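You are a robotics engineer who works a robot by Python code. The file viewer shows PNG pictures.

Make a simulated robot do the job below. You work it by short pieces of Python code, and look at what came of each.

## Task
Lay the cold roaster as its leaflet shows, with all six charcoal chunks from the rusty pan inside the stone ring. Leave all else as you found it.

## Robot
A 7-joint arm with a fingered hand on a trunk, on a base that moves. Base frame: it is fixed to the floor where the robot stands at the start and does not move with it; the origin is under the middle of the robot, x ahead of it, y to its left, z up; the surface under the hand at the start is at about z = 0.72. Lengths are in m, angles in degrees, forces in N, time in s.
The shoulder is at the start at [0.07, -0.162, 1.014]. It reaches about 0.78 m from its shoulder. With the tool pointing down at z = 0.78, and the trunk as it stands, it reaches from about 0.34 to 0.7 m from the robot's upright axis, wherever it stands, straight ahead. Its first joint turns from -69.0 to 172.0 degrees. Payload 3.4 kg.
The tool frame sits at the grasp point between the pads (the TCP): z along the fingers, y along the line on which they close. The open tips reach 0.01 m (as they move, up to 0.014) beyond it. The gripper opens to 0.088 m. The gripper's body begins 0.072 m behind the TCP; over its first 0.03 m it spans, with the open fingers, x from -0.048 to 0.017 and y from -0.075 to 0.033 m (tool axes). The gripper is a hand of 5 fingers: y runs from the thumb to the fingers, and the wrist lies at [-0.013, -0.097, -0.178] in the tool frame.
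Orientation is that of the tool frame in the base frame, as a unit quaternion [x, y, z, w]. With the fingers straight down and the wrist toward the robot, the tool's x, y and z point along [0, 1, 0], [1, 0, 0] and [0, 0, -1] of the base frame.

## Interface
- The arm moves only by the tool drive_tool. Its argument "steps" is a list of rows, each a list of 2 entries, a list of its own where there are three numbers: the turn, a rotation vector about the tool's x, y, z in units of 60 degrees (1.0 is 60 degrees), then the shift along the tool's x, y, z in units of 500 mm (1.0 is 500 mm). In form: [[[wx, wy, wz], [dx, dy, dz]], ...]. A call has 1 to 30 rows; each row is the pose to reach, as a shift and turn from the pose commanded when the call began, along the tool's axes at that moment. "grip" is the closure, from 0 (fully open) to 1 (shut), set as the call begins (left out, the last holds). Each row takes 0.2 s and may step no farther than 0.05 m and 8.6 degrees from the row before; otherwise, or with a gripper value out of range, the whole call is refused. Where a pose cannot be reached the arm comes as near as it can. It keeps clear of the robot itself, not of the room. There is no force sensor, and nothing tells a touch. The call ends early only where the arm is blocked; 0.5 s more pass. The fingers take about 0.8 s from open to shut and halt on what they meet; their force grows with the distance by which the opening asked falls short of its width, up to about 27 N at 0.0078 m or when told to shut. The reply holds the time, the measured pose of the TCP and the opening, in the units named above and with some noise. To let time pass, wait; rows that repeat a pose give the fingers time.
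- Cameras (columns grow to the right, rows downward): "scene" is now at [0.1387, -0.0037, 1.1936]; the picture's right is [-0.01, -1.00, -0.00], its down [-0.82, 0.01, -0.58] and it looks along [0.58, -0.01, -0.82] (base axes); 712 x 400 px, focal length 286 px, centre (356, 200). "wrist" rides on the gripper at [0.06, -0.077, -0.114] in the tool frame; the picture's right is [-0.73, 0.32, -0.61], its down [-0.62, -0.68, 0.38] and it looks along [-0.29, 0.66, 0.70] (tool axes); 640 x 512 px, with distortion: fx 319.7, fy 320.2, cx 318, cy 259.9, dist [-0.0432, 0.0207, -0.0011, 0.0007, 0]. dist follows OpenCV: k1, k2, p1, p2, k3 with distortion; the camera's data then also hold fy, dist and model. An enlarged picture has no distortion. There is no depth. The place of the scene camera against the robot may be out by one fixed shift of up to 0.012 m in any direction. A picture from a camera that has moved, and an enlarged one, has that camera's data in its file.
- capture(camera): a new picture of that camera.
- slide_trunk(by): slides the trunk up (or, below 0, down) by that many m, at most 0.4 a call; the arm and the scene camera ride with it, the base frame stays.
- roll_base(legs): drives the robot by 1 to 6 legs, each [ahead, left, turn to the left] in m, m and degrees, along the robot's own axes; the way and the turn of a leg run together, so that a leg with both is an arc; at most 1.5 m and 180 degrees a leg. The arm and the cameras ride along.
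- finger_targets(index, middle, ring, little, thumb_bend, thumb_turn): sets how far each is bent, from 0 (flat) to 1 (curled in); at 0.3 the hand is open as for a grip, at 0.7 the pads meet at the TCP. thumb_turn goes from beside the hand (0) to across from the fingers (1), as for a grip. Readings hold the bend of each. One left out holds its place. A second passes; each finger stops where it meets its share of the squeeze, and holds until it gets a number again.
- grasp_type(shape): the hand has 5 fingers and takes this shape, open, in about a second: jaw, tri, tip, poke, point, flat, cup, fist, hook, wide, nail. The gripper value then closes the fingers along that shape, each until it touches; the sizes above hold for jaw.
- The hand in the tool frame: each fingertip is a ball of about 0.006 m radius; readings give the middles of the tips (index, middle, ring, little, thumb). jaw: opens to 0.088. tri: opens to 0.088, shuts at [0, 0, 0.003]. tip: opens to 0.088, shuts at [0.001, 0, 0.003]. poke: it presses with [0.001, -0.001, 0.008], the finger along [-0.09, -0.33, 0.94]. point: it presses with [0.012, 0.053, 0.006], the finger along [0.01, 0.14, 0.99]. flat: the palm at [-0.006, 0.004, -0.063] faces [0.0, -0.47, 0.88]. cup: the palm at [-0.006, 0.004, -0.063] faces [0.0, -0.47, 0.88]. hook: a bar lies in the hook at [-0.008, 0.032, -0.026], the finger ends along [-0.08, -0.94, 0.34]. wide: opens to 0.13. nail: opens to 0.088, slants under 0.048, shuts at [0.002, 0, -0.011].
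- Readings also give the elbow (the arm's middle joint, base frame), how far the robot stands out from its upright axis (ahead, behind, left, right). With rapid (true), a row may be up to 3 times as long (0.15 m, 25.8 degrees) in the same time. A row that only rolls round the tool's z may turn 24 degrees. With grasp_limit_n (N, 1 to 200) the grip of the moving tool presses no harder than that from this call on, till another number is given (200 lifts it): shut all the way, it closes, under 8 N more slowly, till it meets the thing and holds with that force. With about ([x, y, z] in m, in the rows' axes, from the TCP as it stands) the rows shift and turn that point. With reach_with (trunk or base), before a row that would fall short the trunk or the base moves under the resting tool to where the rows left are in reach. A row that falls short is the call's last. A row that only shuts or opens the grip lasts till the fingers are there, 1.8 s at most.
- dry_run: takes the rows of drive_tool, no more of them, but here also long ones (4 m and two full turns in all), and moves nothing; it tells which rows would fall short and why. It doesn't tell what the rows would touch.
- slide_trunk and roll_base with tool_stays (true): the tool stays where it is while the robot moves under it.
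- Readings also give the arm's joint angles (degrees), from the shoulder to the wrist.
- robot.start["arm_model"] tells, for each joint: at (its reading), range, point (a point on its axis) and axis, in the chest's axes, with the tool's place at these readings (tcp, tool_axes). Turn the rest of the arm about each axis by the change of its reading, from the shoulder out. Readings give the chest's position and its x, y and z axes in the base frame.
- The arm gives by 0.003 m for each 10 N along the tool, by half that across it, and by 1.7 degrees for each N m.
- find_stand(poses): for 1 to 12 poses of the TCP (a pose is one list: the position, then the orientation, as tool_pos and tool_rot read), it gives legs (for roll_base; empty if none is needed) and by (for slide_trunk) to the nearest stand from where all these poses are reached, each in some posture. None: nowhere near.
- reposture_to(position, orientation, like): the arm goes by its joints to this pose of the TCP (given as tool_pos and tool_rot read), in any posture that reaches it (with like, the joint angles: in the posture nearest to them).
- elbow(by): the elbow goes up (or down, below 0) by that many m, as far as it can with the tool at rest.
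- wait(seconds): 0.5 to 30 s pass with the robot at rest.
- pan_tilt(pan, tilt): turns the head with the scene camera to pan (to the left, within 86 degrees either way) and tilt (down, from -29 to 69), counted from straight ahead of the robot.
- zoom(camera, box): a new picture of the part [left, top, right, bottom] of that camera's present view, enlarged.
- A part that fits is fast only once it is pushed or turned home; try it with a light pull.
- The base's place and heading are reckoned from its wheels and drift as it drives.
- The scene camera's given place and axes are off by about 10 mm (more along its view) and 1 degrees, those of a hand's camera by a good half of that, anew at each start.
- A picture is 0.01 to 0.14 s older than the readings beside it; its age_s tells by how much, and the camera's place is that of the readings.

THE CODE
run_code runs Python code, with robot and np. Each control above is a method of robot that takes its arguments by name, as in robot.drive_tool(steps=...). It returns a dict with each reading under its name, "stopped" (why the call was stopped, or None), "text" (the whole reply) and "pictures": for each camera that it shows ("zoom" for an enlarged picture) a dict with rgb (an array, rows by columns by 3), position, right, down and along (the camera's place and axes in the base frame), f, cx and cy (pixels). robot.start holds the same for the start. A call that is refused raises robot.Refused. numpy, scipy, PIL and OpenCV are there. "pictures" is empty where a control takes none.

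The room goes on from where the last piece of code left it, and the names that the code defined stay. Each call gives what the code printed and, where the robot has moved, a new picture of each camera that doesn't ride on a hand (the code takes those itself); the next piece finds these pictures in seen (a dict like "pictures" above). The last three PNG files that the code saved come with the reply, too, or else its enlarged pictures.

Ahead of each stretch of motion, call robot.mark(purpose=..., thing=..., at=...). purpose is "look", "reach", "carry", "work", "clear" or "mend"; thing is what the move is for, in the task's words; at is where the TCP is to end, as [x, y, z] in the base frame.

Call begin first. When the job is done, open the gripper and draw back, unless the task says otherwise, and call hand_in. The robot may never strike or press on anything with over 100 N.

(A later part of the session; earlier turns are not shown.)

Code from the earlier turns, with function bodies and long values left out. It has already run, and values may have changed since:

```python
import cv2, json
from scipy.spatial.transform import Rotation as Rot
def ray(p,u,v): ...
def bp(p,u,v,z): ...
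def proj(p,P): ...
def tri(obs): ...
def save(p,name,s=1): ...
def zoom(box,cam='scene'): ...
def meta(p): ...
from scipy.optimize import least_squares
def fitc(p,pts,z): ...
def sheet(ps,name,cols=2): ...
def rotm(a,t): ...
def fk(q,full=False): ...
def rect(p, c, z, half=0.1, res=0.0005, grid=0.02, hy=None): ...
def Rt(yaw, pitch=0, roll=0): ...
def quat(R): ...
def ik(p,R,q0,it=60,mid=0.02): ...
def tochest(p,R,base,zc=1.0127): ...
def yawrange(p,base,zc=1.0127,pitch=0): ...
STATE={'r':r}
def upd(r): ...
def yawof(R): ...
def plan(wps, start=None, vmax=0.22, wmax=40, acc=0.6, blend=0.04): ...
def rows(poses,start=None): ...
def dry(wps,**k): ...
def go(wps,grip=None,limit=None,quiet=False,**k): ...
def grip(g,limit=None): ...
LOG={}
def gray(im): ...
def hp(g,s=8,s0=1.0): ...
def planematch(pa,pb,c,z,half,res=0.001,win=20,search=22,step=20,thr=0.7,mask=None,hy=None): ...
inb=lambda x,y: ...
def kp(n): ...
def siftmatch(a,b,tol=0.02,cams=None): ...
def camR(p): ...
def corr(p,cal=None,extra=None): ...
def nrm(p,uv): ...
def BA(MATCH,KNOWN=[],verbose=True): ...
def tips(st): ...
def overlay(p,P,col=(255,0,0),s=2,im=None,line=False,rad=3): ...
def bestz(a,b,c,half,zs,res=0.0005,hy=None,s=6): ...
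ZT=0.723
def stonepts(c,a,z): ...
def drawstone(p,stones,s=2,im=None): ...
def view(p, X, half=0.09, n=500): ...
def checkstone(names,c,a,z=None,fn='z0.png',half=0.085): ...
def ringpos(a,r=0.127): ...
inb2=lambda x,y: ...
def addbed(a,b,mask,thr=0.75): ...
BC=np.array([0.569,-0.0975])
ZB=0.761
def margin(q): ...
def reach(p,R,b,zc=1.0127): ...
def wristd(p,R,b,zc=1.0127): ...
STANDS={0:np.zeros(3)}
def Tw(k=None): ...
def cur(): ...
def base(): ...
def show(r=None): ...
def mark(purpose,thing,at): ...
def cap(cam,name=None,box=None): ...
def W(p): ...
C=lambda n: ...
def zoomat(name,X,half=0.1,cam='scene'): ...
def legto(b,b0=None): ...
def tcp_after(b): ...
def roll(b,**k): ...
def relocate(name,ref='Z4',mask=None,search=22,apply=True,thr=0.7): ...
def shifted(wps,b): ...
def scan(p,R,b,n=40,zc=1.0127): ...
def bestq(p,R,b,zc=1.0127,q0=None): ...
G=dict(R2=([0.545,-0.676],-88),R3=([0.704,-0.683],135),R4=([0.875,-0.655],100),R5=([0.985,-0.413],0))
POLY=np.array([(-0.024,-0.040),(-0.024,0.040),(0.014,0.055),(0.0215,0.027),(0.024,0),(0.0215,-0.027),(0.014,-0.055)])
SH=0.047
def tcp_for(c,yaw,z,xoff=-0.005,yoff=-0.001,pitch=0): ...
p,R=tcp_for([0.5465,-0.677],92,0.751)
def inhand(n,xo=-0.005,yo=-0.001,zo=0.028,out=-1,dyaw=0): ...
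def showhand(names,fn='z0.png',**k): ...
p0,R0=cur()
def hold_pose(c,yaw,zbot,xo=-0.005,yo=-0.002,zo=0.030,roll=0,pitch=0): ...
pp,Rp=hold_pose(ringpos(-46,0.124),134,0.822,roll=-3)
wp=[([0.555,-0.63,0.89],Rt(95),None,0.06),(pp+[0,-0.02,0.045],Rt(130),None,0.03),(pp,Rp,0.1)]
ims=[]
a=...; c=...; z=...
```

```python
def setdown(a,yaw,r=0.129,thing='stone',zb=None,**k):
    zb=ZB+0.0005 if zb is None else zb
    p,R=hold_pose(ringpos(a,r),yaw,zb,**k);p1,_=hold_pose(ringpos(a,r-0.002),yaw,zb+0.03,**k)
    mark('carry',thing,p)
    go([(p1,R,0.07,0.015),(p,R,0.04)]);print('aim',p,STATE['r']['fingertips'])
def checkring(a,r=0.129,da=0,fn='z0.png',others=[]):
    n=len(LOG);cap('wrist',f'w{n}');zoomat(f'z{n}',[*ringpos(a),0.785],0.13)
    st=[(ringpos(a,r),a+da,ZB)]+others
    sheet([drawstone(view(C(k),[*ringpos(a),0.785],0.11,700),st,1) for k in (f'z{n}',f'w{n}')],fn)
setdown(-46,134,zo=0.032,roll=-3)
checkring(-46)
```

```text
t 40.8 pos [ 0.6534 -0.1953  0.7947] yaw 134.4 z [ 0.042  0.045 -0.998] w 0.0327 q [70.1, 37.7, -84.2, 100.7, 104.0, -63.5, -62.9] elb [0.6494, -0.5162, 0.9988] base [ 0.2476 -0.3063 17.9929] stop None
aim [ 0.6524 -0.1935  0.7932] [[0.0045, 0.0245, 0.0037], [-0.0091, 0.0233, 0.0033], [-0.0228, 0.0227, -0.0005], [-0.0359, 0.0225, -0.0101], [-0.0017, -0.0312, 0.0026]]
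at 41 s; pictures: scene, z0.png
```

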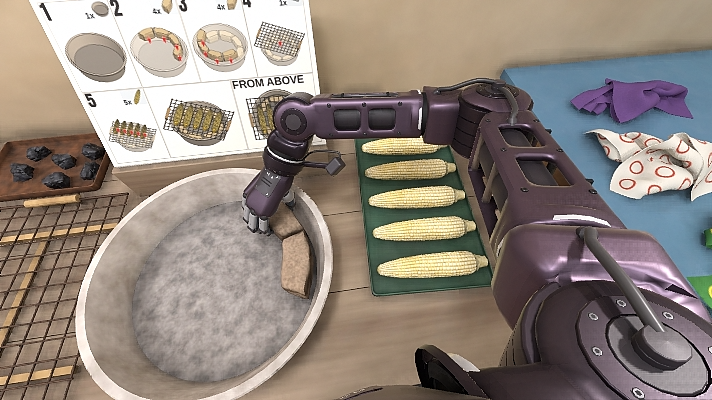

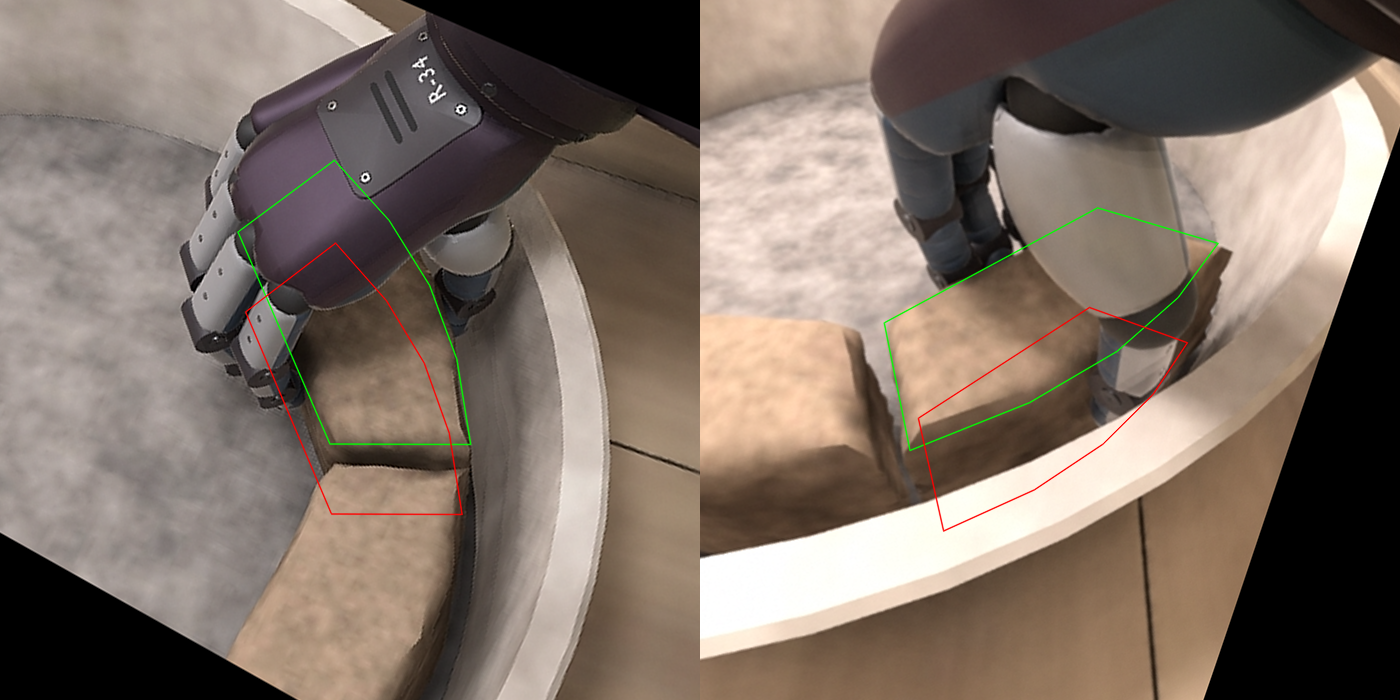

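```python
def totool(n,X):
    st=LOG[n]['state'];A,t=Tw(LOG[n].get('stand',0));p=A@np.array(st['tool_pos'])+t;R=A@Rot.from_quat(st['tool_rot']).as_matrix();return R.T@(X-p)
for nm,a,b in [('PIP',(596,312),(519,343)),('DIP',(607,364),(481,376)),('thumbIP',(795,284),(428,556))]:
    X,e=tri([(C('Z8'),a[0]/2,a[1]/2),(C('W3'),b[0]/1.5,b[1]/1.5)]);print(nm,totool('W3',X),e)
pp8,RR8=np.array(LOG['W3']['state']['tool_pos']),None
d=ray(C('Z8'),542/2,291/2);o=C('Z8')['position'];X=o+d*((pp8[0]+0.003-o[0])/d[0]);print('midPIP',totool('W3',X))
p0,R0=cur()
pre,Rpre=tcp_for([0.955,-0.415],0,0.85)
wp=[(p0+R0[:,1]*0.002+[0,0,0.05],R0,0.1,0.02),([0.66,-0.24,0.90],Rt(115),None,0.05),([0.72,-0.42,0.90],Rt(30),None,0.06),(pre,Rpre)]
dry(wp)
mark('clear','stone',wp[1][0])
grip(0.35)
mark('reach','stone',pre)
go(wp)
cap('wrist','W10');zoomat('Z14',[*BC,ZB],0.2);zoomat('Z15',[0.98,-0.41,0.76],0.12)
G['R5']=([0.981,-0.411],0)
sheet([drawstone(view(C(n),[*G['R5'][0],0.748],0.1,600),[(*G['R5'],ZT)],1) for n in ['Z15','W10']],'z0.png')
def ringview(n,sts,fn='z1.png'):
    im=rect(C(n),BC,ZB+SH,0.2,0.0005,0)
    for c,a in sts:
        P=stonepts(c,a,0);uv=np.c_[(BC[1]+0.2-P[:,1])/0.0005,(BC[0]+0.2-P[:,0])/0.0005]
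        cv2.polylines(im,[np.round(uv*8).astype(np.int32)],True,(0,255,0),1,cv2.LINE_AA,3)
    if fn: save(im,fn)
    return im
ringview('Z14',[(ringpos(a,0.129),a) for a in np.arange(-1,358,45)])
save(LOG['W10'],'z2.png',1.5)
```

```text
PIP [ 0.0111  0.0335 -0.0259] [array([-0., -0.]), array([-0.1,  0. ])]
DIP [ 0.0104  0.0311 -0.0054] [array([-1.1, -1.5]), array([-2.2,  0.1])]
thumbIP [ 0.0058 -0.0348 -0.0137] [array([-1.4, -1.6]), array([-3.8,  0.4])]
midPIP [-0.0025  0.0459 -0.0275]
23 every row is in reach
fingertips at the last pose, as now bent (base frame): [[0.98, -0.408, 0.844], [0.979, -0.422, 0.844], [0.979, -0.436, 0.847], [0.978, -0.449, 0.858], [0.925, -0.414, 0.845]]
t 41.8 pos [ 0.6508 -0.1942  0.7924] yaw 134.5 z [ 0.042  0.045 -0.998] w 0.0583 q [70.0, 37.6, -84.3, 100.8, 103.8, -63.4, -62.8] elb [0.6519, -0.5189, 0.9929] base [ 0.2475 -0.3062 17.9929] stop None
[[0.005, 0.0349, 0.0037], [-0.0083, 0.035, 0.0027], [-0.0243, 0.0351, -0.0002], [-0.0356, 0.0371, -0.0108], [-0.001, -0.0346, 0.003]] [0.43, 0.44, 0.44, 0.45, 0.44, 1.0]
t 46.9 pos [ 0.957  -0.4129  0.8496] yaw -0.6 z [-0.008  0.003 -1.   ] w 0.0583 q [79.9, 49.0, -84.2, 71.3, 57.4, -59.6, 49.1] elb [0.643, -0.571, 1.0479] base [ 0.2476 -0.3063 17.9929] stop None
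at 47 s; pictures: scene, z0.png, z1.png, z2.png
```

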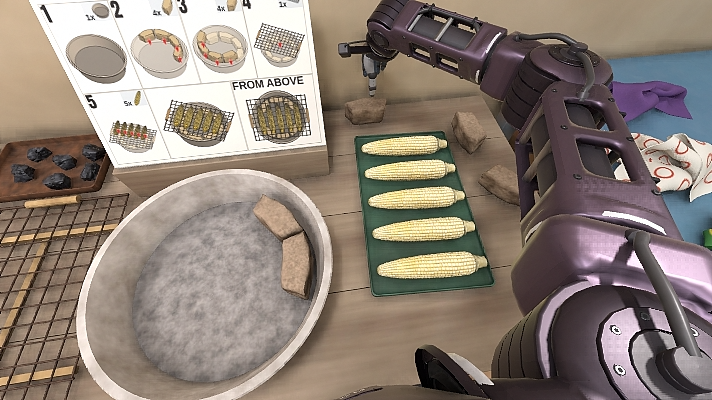

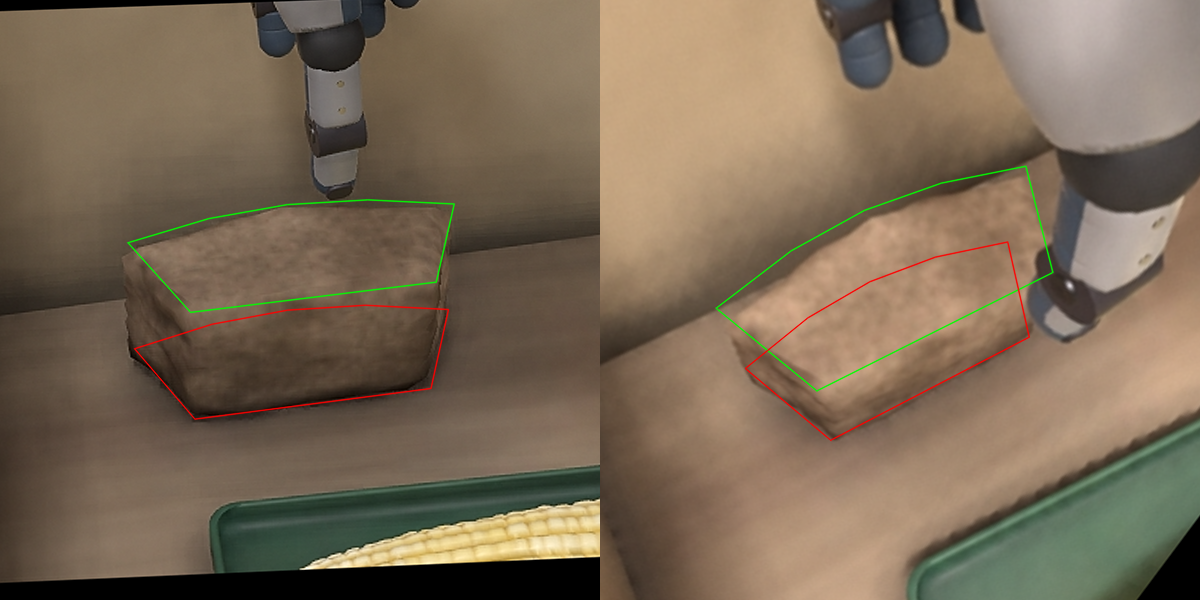

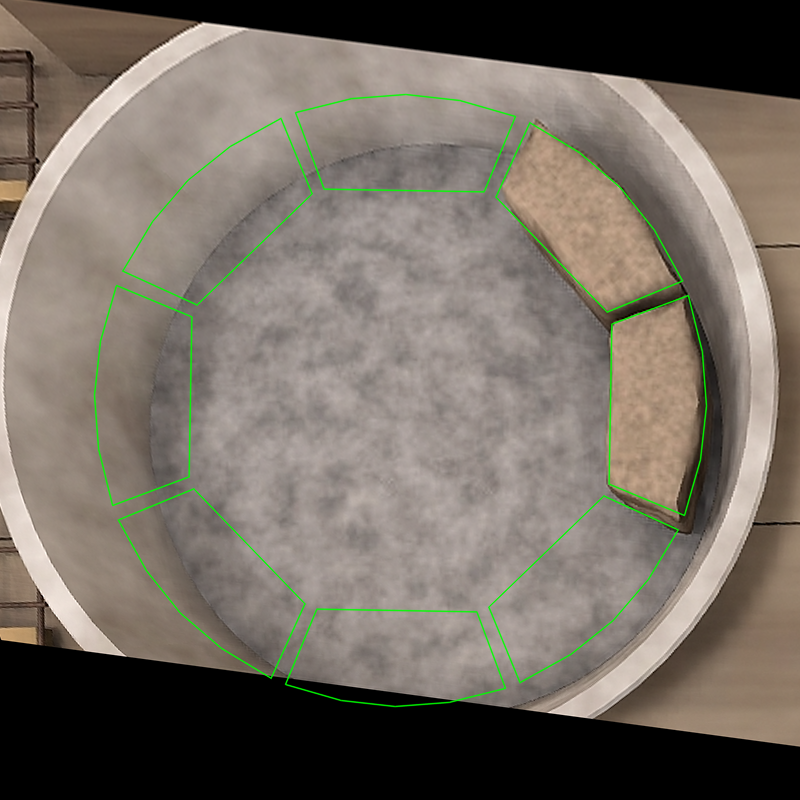

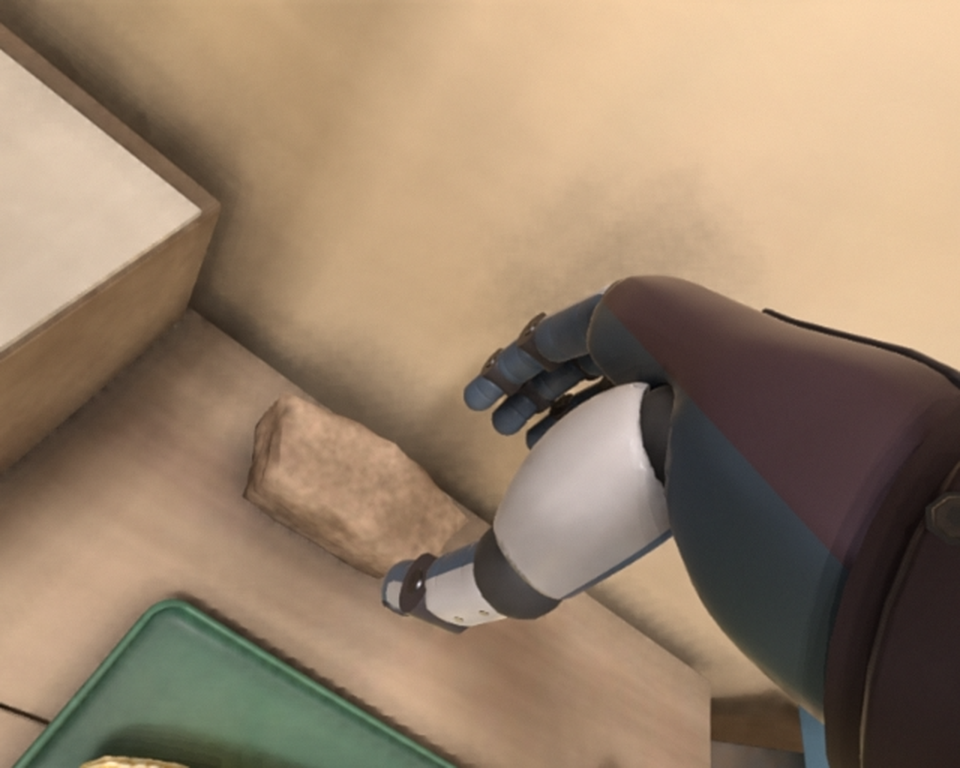

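```python
print('wall at floor',bp(C('W10'),745/1.5,695/1.5,0),'edge',bp(C('W10'),300/1.5,388/1.5,ZT))
HOLD={}
def Rz(a): return Rot.from_euler('z',a,degrees=True).as_matrix()
def sethold(c,a,z=None):
    p,R=cur();HOLD['t']=R.T@(np.array([c[0],c[1],ZT if z is None else z])-p);HOLD['R']=R.T@Rz(a);print('hold',HOLD['t'])
def tool_for(c,a,zb,tilt=0,roll=0):
    # stone frame: x outward, y tangential; tilt>0 leans the top inward
    Rs=Rz(a)@Rot.from_euler('y',-tilt,degrees=True).as_matrix()@Rot.from_euler('x',roll,degrees=True).as_matrix()
    R=Rs@HOLD['R'].T;return np.array([c[0],c[1],zb])-R@HOLD['t'],R
def toolpose(n):
    st=LOG[n]['state'];A,t=Tw(LOG[n].get('stand',0));return A@np.array(st['tool_pos'])+t,A@Rot.from_quat(st['tool_rot']).as_matrix()
def drawheld(n,half=0.1,N=650):
    p,R=toolpose(n);c=p+R@HOLD['t'];Rs=R@HOLD['R'];v=view(C(n),c+[0,0,0.025],half,N);im=None
    for h,col in((SH,(0,255,0)),(0,(255,0,0))): im=overlay(v,np.c_[POLY,np.full(len(POLY),h)]@Rs.T+c,col,1,im,True)
    return im
def tcp_pick(c,yaw,z,pitch=0,xoff=-0.003,yoff=-0.002):
    R=Rt(yaw,pitch);H=Rt(yaw);return np.array([c[0],c[1],z])-H[:,0]*xoff-H[:,1]*yoff,R
c5=[0.980,-0.411]
p,R=tcp_pick(c5,0.5,0.750,15)
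wp=[(p+[-0.003,0,0.045],R,0.12,0.03),(p,R,0.06)]
pp=np.array([*ringpos(-1),0.79])
dry(wp+[(p+[-0.02,0,0.13],R),([0.72,-0.38,0.9],R),(pp+[0,0,0.1],Rt(-1,18)),(pp,Rt(-1,18))])
mark('reach','stone',p)
go(wp,grip=0.22)
cap('wrist','W11')
save(drawstone(view(C('W11'),[*c5,0.748],0.1,650),[(c5,0.5,ZT)],1),'z0.png')
```

```text
wall at floor [ 1.5029 -2.1473  0.    ] edge [ 1.0217 -0.3619  0.723 ]
27 would fall short: row 17, 18 (row 17: joint 4, 6 at its end (1 is at the shoulder); short by 0.004 m and 0.0 degrees; another posture of the arm reaches the last pose; with reach_with the robot looks for a place from which the rows are in reach)
fingertips at the last pose, as now bent (base frame): [[0.732, -0.098, 0.794], [0.732, -0.112, 0.795], [0.73, -0.127, 0.798], [0.726, -0.138, 0.808], [0.665, -0.102, 0.773]]
t 48.9 pos [ 0.9804 -0.408   0.7498] yaw 0.6 z [ 0.261 -0.004 -0.965] w 0.0693 q [63.9, 45.1, -83.1, 65.8, 25.8, -39.5, 70.8] elb [0.6327, -0.558, 0.9811] base [ 0.2476 -0.3063 17.9929] stop None
at 49 s; pictures: scene, z0.png
```

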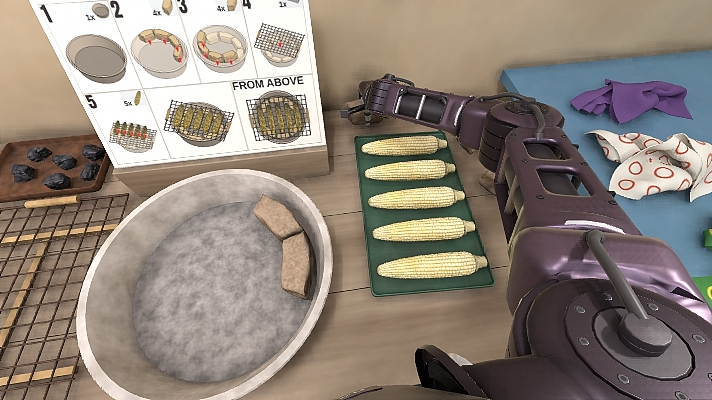

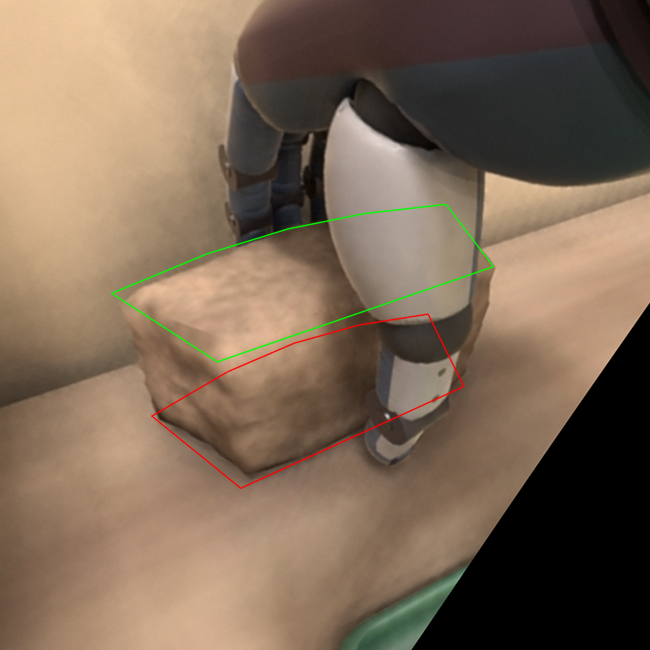

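```python
mark('reach','stone',cur()[0])
grip(1.0)
sethold([0.9825,-0.412],0.5)
p0,R0=cur()
pp,Rp=tool_for(ringpos(-1,0.122),-1,0.822,tilt=2)
wp=[(p0+[-0.002,0,0.05],R0,0.07,0.025),(p0+[-0.05,-0.003,0.125],R0,None,0.04),([0.75,-0.395,0.885],R0,None,0.05),(pp+[0.005,-0.02,0.035],Rp,None,0.03),(pp,Rp,0.1)]
t=dry(wp)
if 'every row' in t:
    mark('carry','stone',pp)
    go(wp);print(STATE['r']['fingertips'])
    cap('wrist','W12');zoomat('Z16',[*ringpos(-1),0.83],0.13)
    sheet([drawheld(n) for n in ['Z16','W12']],'z0.png')
```

```text
t 50.3 pos [ 0.9807 -0.4085  0.7493] yaw 0.6 z [ 0.261 -0.004 -0.965] w 0.0481 q [64.0, 45.1, -83.2, 65.7, 25.9, -39.4, 70.6] elb [0.6327, -0.558, 0.9811] base [ 0.2476 -0.3063 17.9929] stop None
[[0.0042, 0.0253, 0.0038], [-0.0103, 0.0259, 0.004], [-0.0232, 0.0271, -0.0001], [-0.0346, 0.0316, -0.0092], [0.0006, -0.036, 0.0034]] [0.52, 0.51, 0.51, 0.47, 0.44, 0.99]
hold [-0.0034 -0.0052  0.0259]
20 every row is in reach
fingertips at the last pose, as now bent (base frame): [[0.717, -0.093, 0.852], [0.718, -0.108, 0.853], [0.717, -0.121, 0.857], [0.719, -0.133, 0.867], [0.658, -0.097, 0.835]]
t 55.1 pos [ 0.687  -0.0972  0.8501] yaw -1.0 z [ 0.296 -0.01  -0.955] w 0.0331 q [113.3, -11.2, -132.1, 107.9, 60.6, -80.9, 146.0] elb [0.6117, -0.2709, 1.1856] base [ 0.2476 -0.3063 17.9929] stop None
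[[0.005, 0.0235, 0.0032], [-0.009, 0.023, 0.0043], [-0.0227, 0.023, 0.0], [-0.0354, 0.0338, -0.01], [0.0009, -0.0322, 0.0032]]
at 55 s; pictures: scene, z0.png
```

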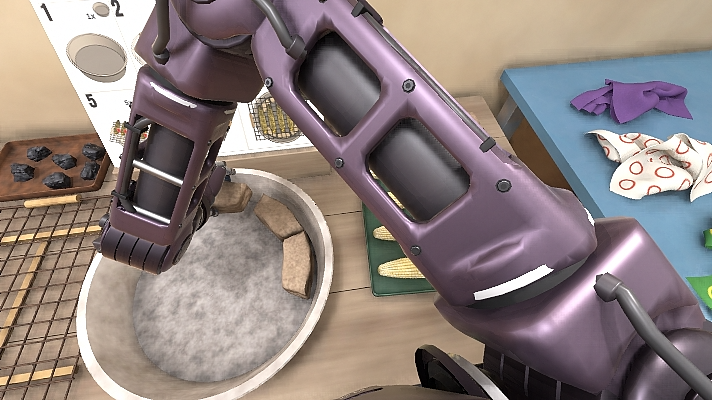

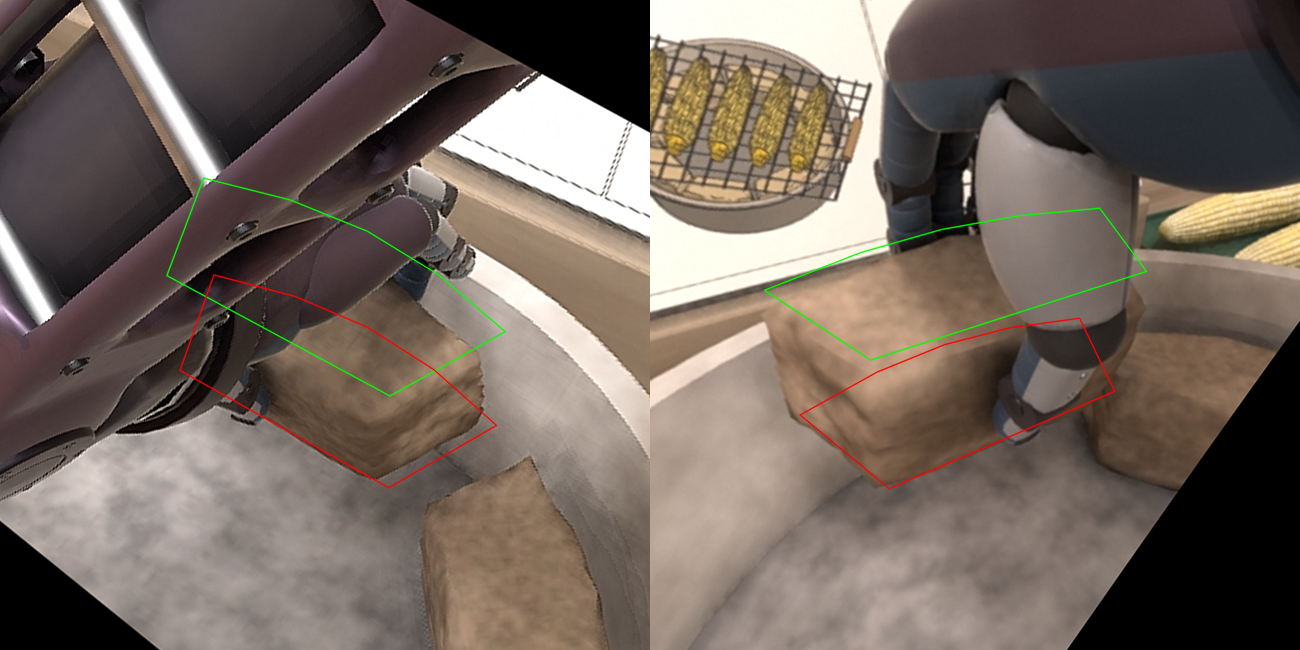

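```python
def fitheld(obs,half=0.1,N=650):
    # obs: (picture, corner index, top?, u, v) in the drawheld views
    rays=[]
    for n,i,top,u,v in obs:
        p,R=toolpose(n);vw=view(C(n),p+R@HOLD['t']+[0,0,0.025],half,N);rays.append((R.T@(vw['position']-p),R.T@ray(vw,u,v),np.r_[POLY[i],SH-0.002 if top else 0.002]))
    def f(x):
        Rs=HOLD['R']@Rot.from_rotvec(x[3:]).as_matrix();t=HOLD['t']+x[:3]
        return np.r_[np.concatenate([np.cross(d,Rs@X+t-o)/0.002 for o,d,X in rays]),x[:3]/0.01,x[3:]/0.08]
    s=least_squares(f,np.zeros(6));print('d tool',s.x[:3],'rot',np.degrees(s.x[3:]),'rms',np.sqrt(np.mean(s.fun[:-6]**2))*2)
    HOLD['t']=HOLD['t']+s.x[:3];HOLD['R']=HOLD['R']@Rot.from_rotvec(s.x[3:]).as_matrix()
fitheld([('Z16',0,0,372,478),('Z16',6,0,480,424),('Z16',6,1,481,340),('W12',2,1,115,316),('W12',2,0,140,412),('W12',1,0,225,488),('W12',0,1,494,305)])
sheet([drawheld(n) for n in ['Z16','W12']],'z0.png')
p,R=tool_for(ringpos(-1,0.128),-1,ZB+0.001,tilt=0);print(p,yawof(R),R[:,2])
dry([(p,R)])
```

```text
d tool [ 0.0029 -0.0007  0.0016] rot [-1.6748 -4.4036 -2.6816] rms 1.1008474326981421
[ 0.6976 -0.1     0.7901] 1.7765605481451083 [ 0.1857  0.0298 -0.9821]
3 every row is in reach
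fingertips at the last pose, as now bent (base frame): [[0.726, -0.095, 0.79], [0.726, -0.109, 0.789], [0.726, -0.123, 0.793], [0.735, -0.135, 0.804], [0.672, -0.1, 0.78]]
at 55 s; pictures: scene, z0.png
```

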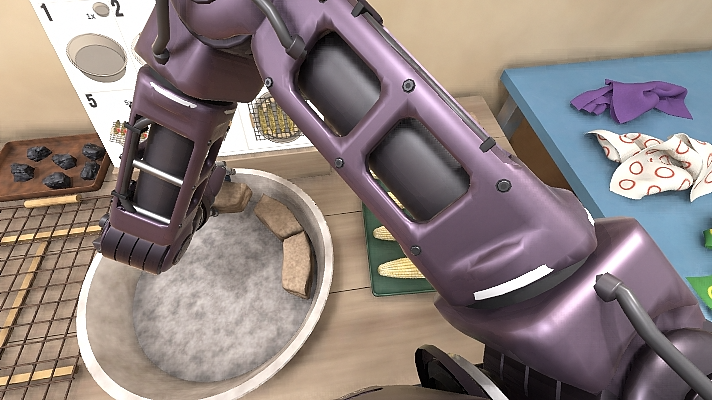

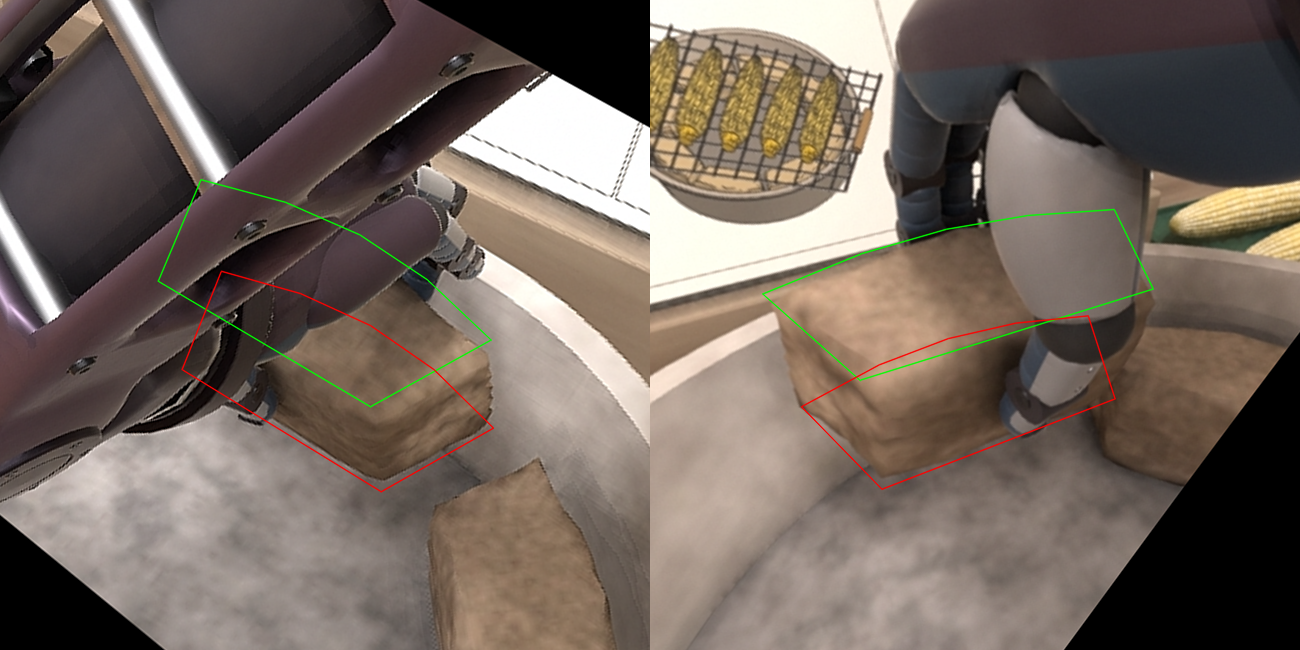

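```python
def setdown(a,r=0.129,tilt=0,dz=0.001,da=0):
    p,R=tool_for(ringpos(a,r),a+da,ZB+dz,tilt=tilt);p1,_=tool_for(ringpos(a,r-0.004),a+da,ZB+0.028,tilt=tilt)
    mark('carry','stone',p)
    go([(p1,R,0.07,0.012),(p,R,0.04)]);print('aim',p,STATE['r']['fingertips'])
setdown(-1,0.128,tilt=5,dz=0.0015,da=-1)
checkring(-1)
```

```text
t 56.7 pos [ 0.6975 -0.0974  0.7966] yaw 1.0 z [ 0.273  0.029 -0.962] w 0.0331 q [103.3, -8.6, -134.9, 104.0, 50.5, -80.1, 146.4] elb [0.6259, -0.2775, 1.1323] base [ 0.2476 -0.3063 17.9929] stop None
aim [ 0.6952 -0.0999  0.7905] [[0.0049, 0.0233, 0.0042], [-0.0088, 0.0244, 0.0042], [-0.0223, 0.024, 0.0005], [-0.0354, 0.0338, -0.01], [-0.0003, -0.0311, 0.0028]]
at 57 s; pictures: scene, z0.png
```

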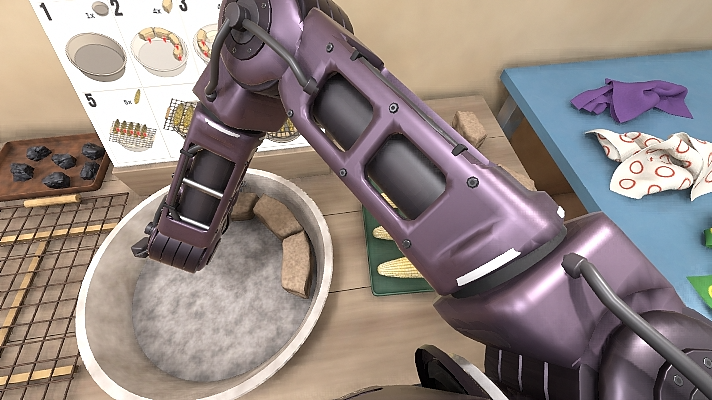

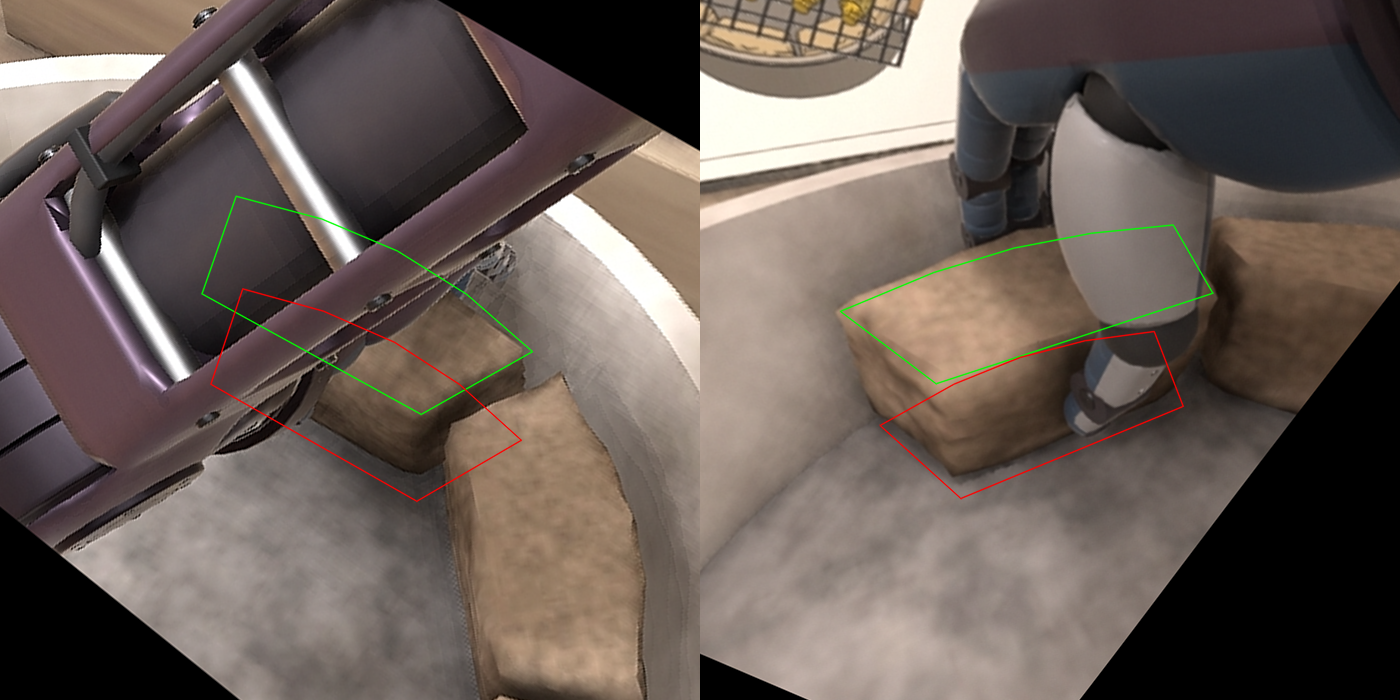

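```python
r=robot.capture(camera='wrist');print(r['text'])
upd(r);show()
checkring(-1)
zoomat('Z17',[*BC,ZB],0.2);relocate('Z17',mask=lambda x,y:np.hypot(x-BC[0],y-BC[1])<0.13 and y>-0.16 and x<0.58,search=6,apply=False)
```

```text
taken
t 56.7 pos [ 0.6975 -0.0974  0.7966] yaw 1.0 z [ 0.273  0.029 -0.962] w 0.0331 q [103.3, -8.6, -134.9, 104.0, 50.5, -80.1, 146.4] elb [0.6259, -0.2775, 1.1323] base [ 0.2476 -0.3063 17.9929] stop None
reloc n 140 shift [-0.0001  0.    ] deg 0.015242709971205099 res 4.036236917973751e-05
at 57 s; pictures: z0.png
```

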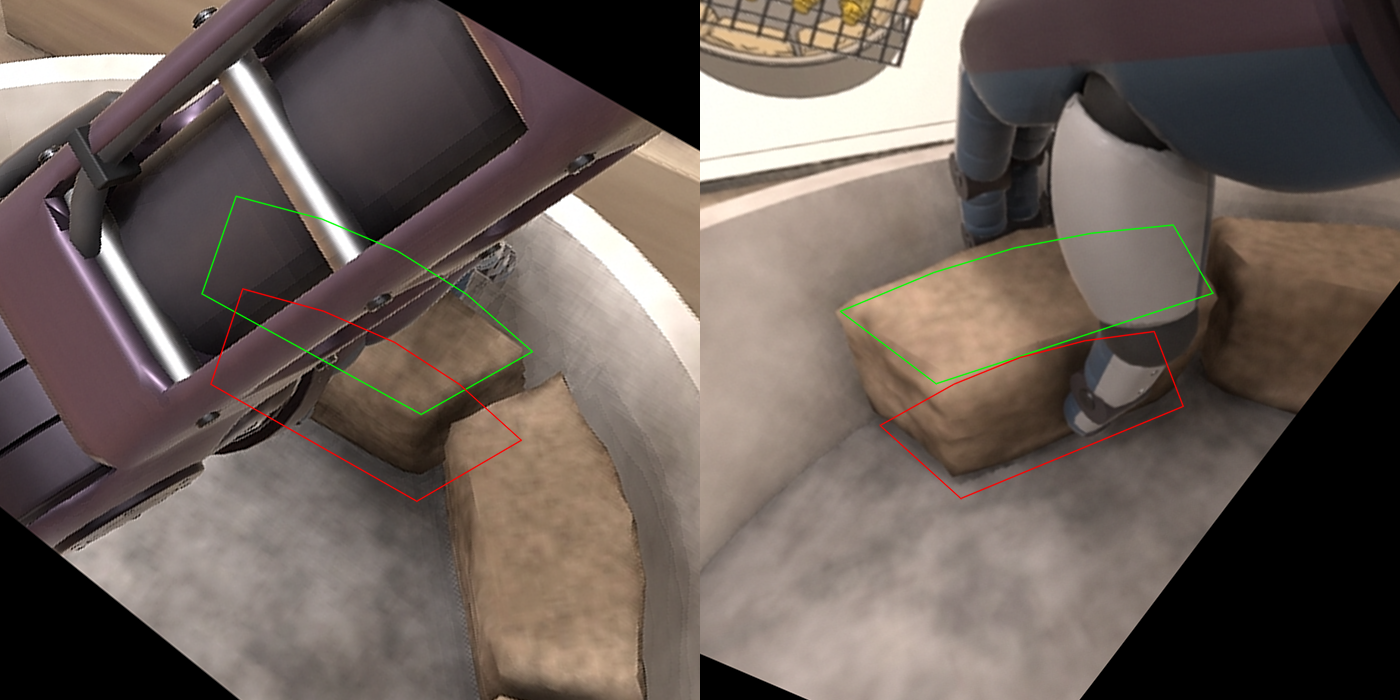

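```python
upd(robot.wait(seconds=0.5));show();print(STATE['r']['chest position'],STATE['r']['fingertips'])
checkring(-1)
```

```text
t 57.2 pos [ 0.6974 -0.0971  0.7967] yaw 1.0 z [ 0.273  0.029 -0.962] w 0.0331 q [103.3, -8.6, -134.8, 104.0, 50.6, -80.0, 146.3] elb [0.6259, -0.2775, 1.1323] base [ 0.2476 -0.3063 17.9929] stop None
[0.2523, -0.3026, 1.0833] [[0.0051, 0.023, 0.0034], [-0.0105, 0.024, 0.0032], [-0.0223, 0.024, 0.0005], [-0.0354, 0.0338, -0.01], [-0.0003, -0.0311, 0.0028]]
at 57 s; pictures: scene, z0.png
```

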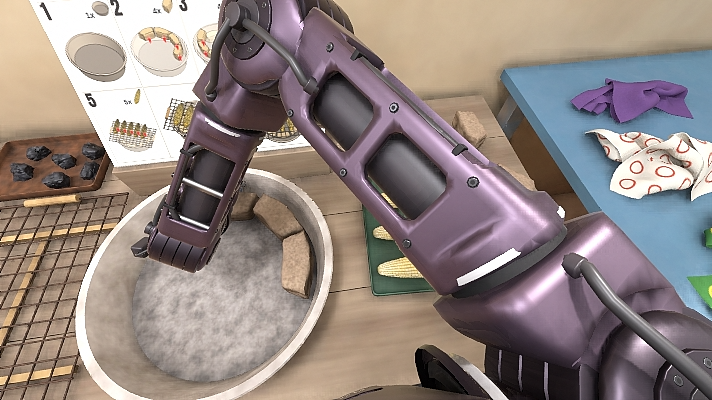

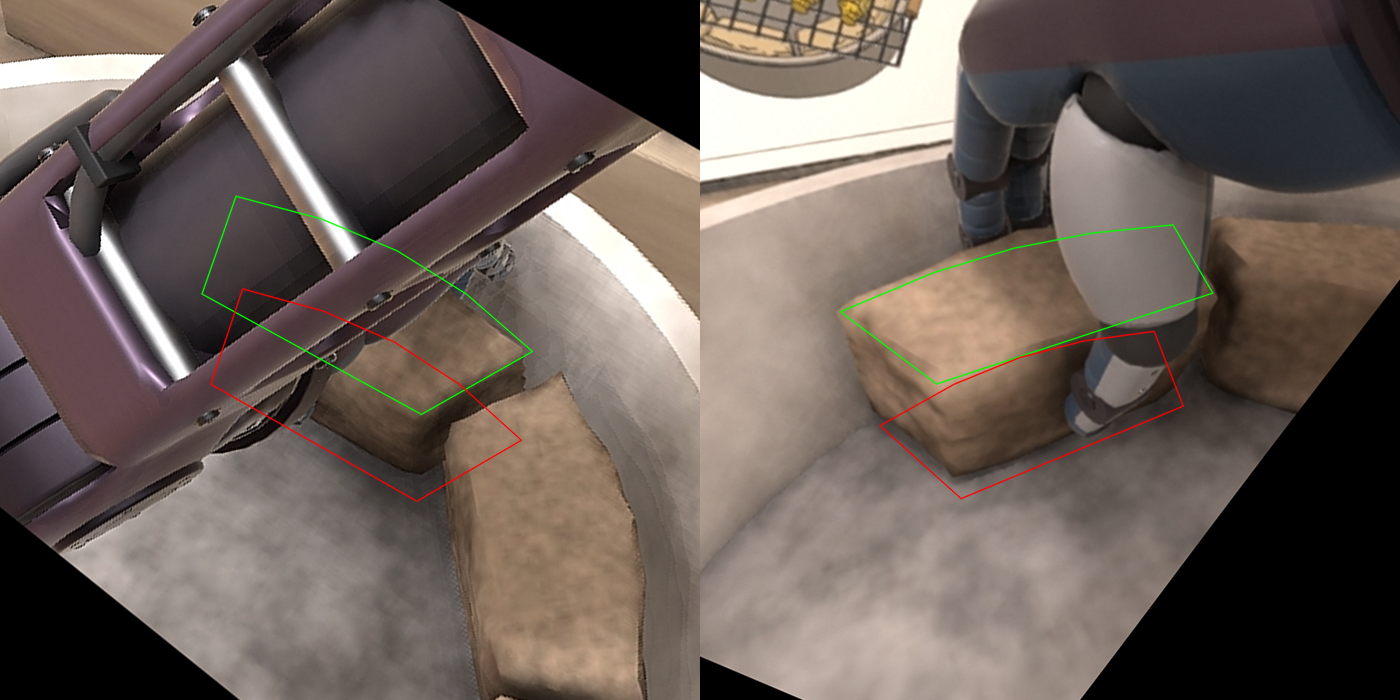

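```python
p0,R0=cur();p=p0+[-0.002,-0.002,-0.005]
mark('carry','stone',p)
go([(p,R0,0.03)]);print(STATE['r']['fingertips'])
checkring(-1)
```

```text
t 57.9 pos [ 0.6967 -0.0983  0.7948] yaw 1.1 z [ 0.278  0.029 -0.96 ] w 0.0347 q [103.0, -8.6, -135.0, 104.3, 49.9, -80.5, 146.9] elb [0.6333, -0.28, 1.1346] base [ 0.2476 -0.3062 17.9929] stop None
[[0.0046, 0.0247, 0.0048], [-0.0097, 0.0247, 0.0037], [-0.0223, 0.0249, 0.0001], [-0.0354, 0.0338, -0.01], [0.0004, -0.0297, 0.0019]]
at 58 s; pictures: scene, z0.png
```

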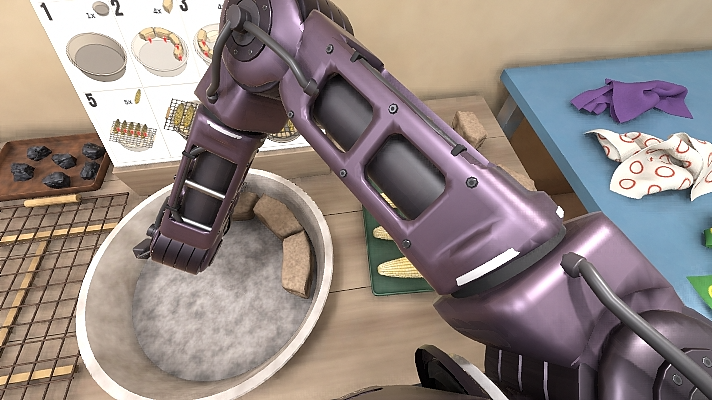

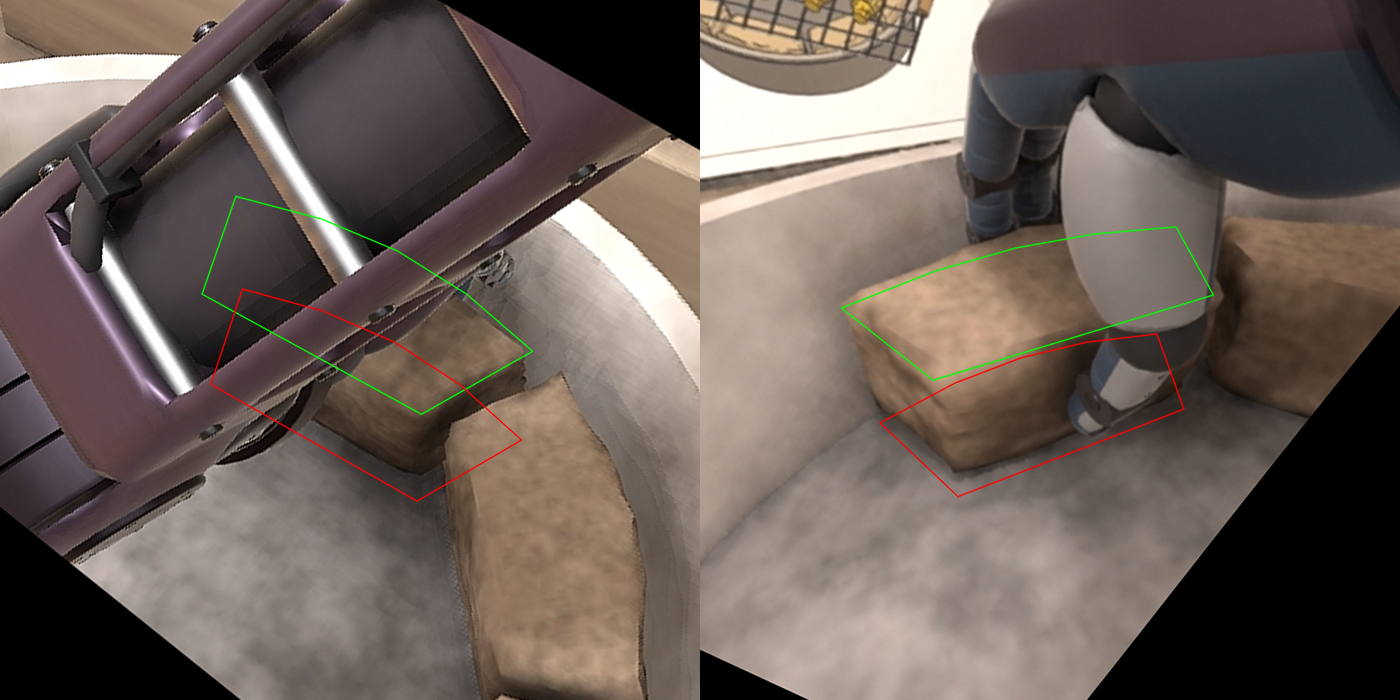

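```python
p0,R0=cur()
G['R4']=([0.873,-0.654],99.5)
pre,Rpre=tcp_pick(G['R4'][0],-80.5,0.83)
pk,Rk=tcp_pick(G['R4'][0],-80.5,0.751)
wp=[(p0+[-0.004,0,0.05],R0,0.08,0.02),([0.70,-0.13,0.90],Rt(0,12),None,0.04),([0.75,-0.40,0.90],Rt(-10,5),None,0.08),(pre+[0,0.02,0.03],Rt(-72),None,0.03),(pre,Rpre)]
dry(wp+[(pk,Rk),(pk+[-0.02,0.02,0.12],Rt(-70))])
mark('clear','stone',wp[1][0])
upd(robot.drive_tool(steps=rows([(p0+[-0.001,0,0.003],R0),(p0+[-0.002,0,0.006],R0),(p0+[-0.002,0,0.007],R0)]),grip=0.38));show();print(STATE['r']['fingertips'])
checkring(-1)
```

```text
26 every row is in reach
fingertips at the last pose, as now bent (base frame): [[0.87, -0.661, 0.858], [0.856, -0.666, 0.858], [0.844, -0.671, 0.862], [0.836, -0.683, 0.872], [0.847, -0.611, 0.86]]
t 59.0 pos [ 0.6923 -0.1005  0.7936] yaw 0.9 z [ 0.273  0.026 -0.962] w 0.0547 q [103.0, -8.5, -134.9, 105.4, 50.1, -81.1, 147.4] elb [0.6333, -0.28, 1.1346] base [ 0.2475 -0.3063 17.9929] stop None
[[0.0053, 0.0343, 0.0031], [-0.0093, 0.0336, 0.0028], [-0.0233, 0.0344, -0.0006], [-0.036, 0.0349, -0.0097], [0.0001, -0.0354, 0.002]]
at 59 s; pictures: scene, z0.png
```

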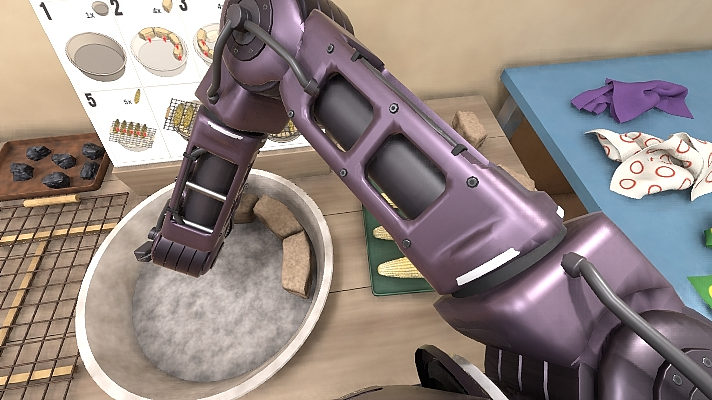

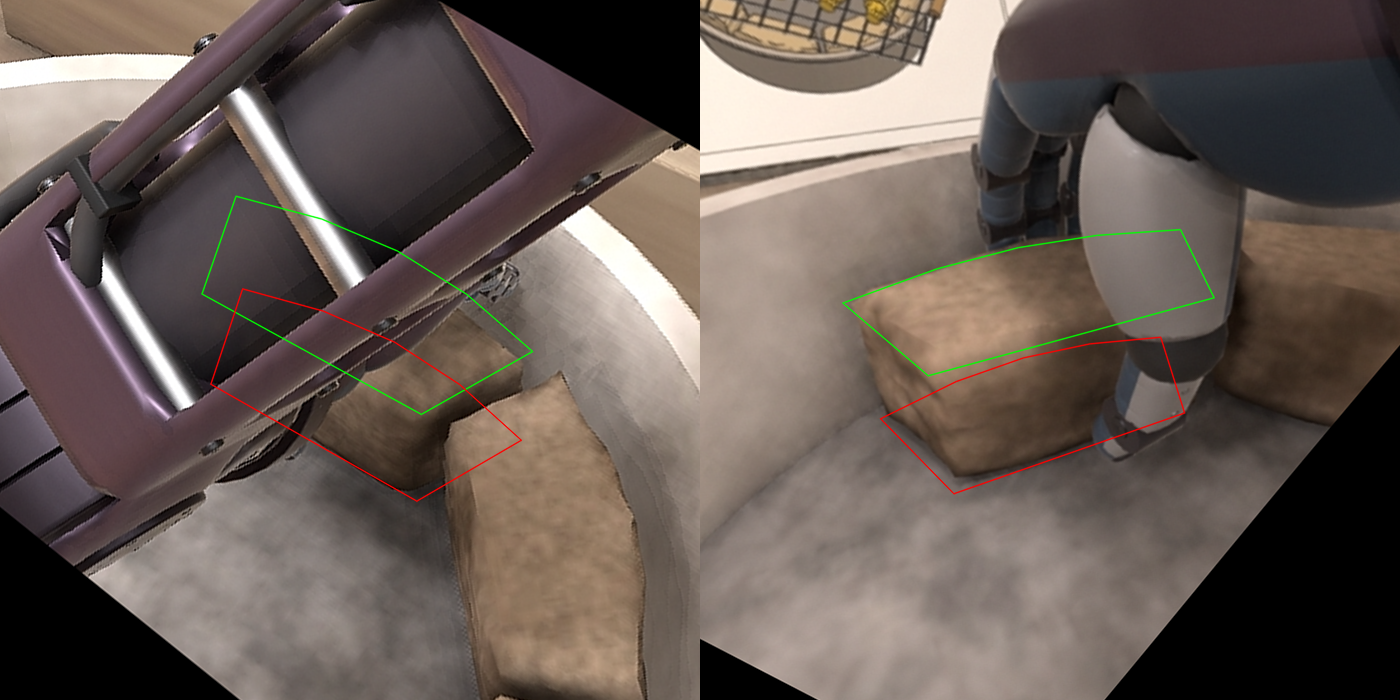

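```python
p0,R0=cur()
wp[0]=(p0+[0,0,0.05],R0,0.08,0.02)
mark('reach','stone',pre)
go(wp)
cap('wrist','W13');zoomat('Z18',[*BC,ZB],0.22);zoomat('Z19',[*G['R4'][0],0.76],0.12)
sheet([drawstone(view(C(n),[*G['R4'][0],0.748],0.1,600),[(*G['R4'],ZT)],1) for n in ['Z19','W13']],'z0.png')
RING=[(ringpos(a,0.129),a) for a in np.arange(-1,358,45)]
ringview('Z18',RING)
```

```text
t 63.7 pos [ 0.8791 -0.6557  0.8309] yaw -80.5 z [-0.     0.004 -1.   ] w 0.0534 q [106.3, 57.3, -137.2, 67.7, 74.9, -74.7, 113.9] elb [0.6176, -0.6142, 1.1176] base [ 0.2476 -0.3063 17.9929] stop None
at 64 s; pictures: scene, z0.png, z1.png
```

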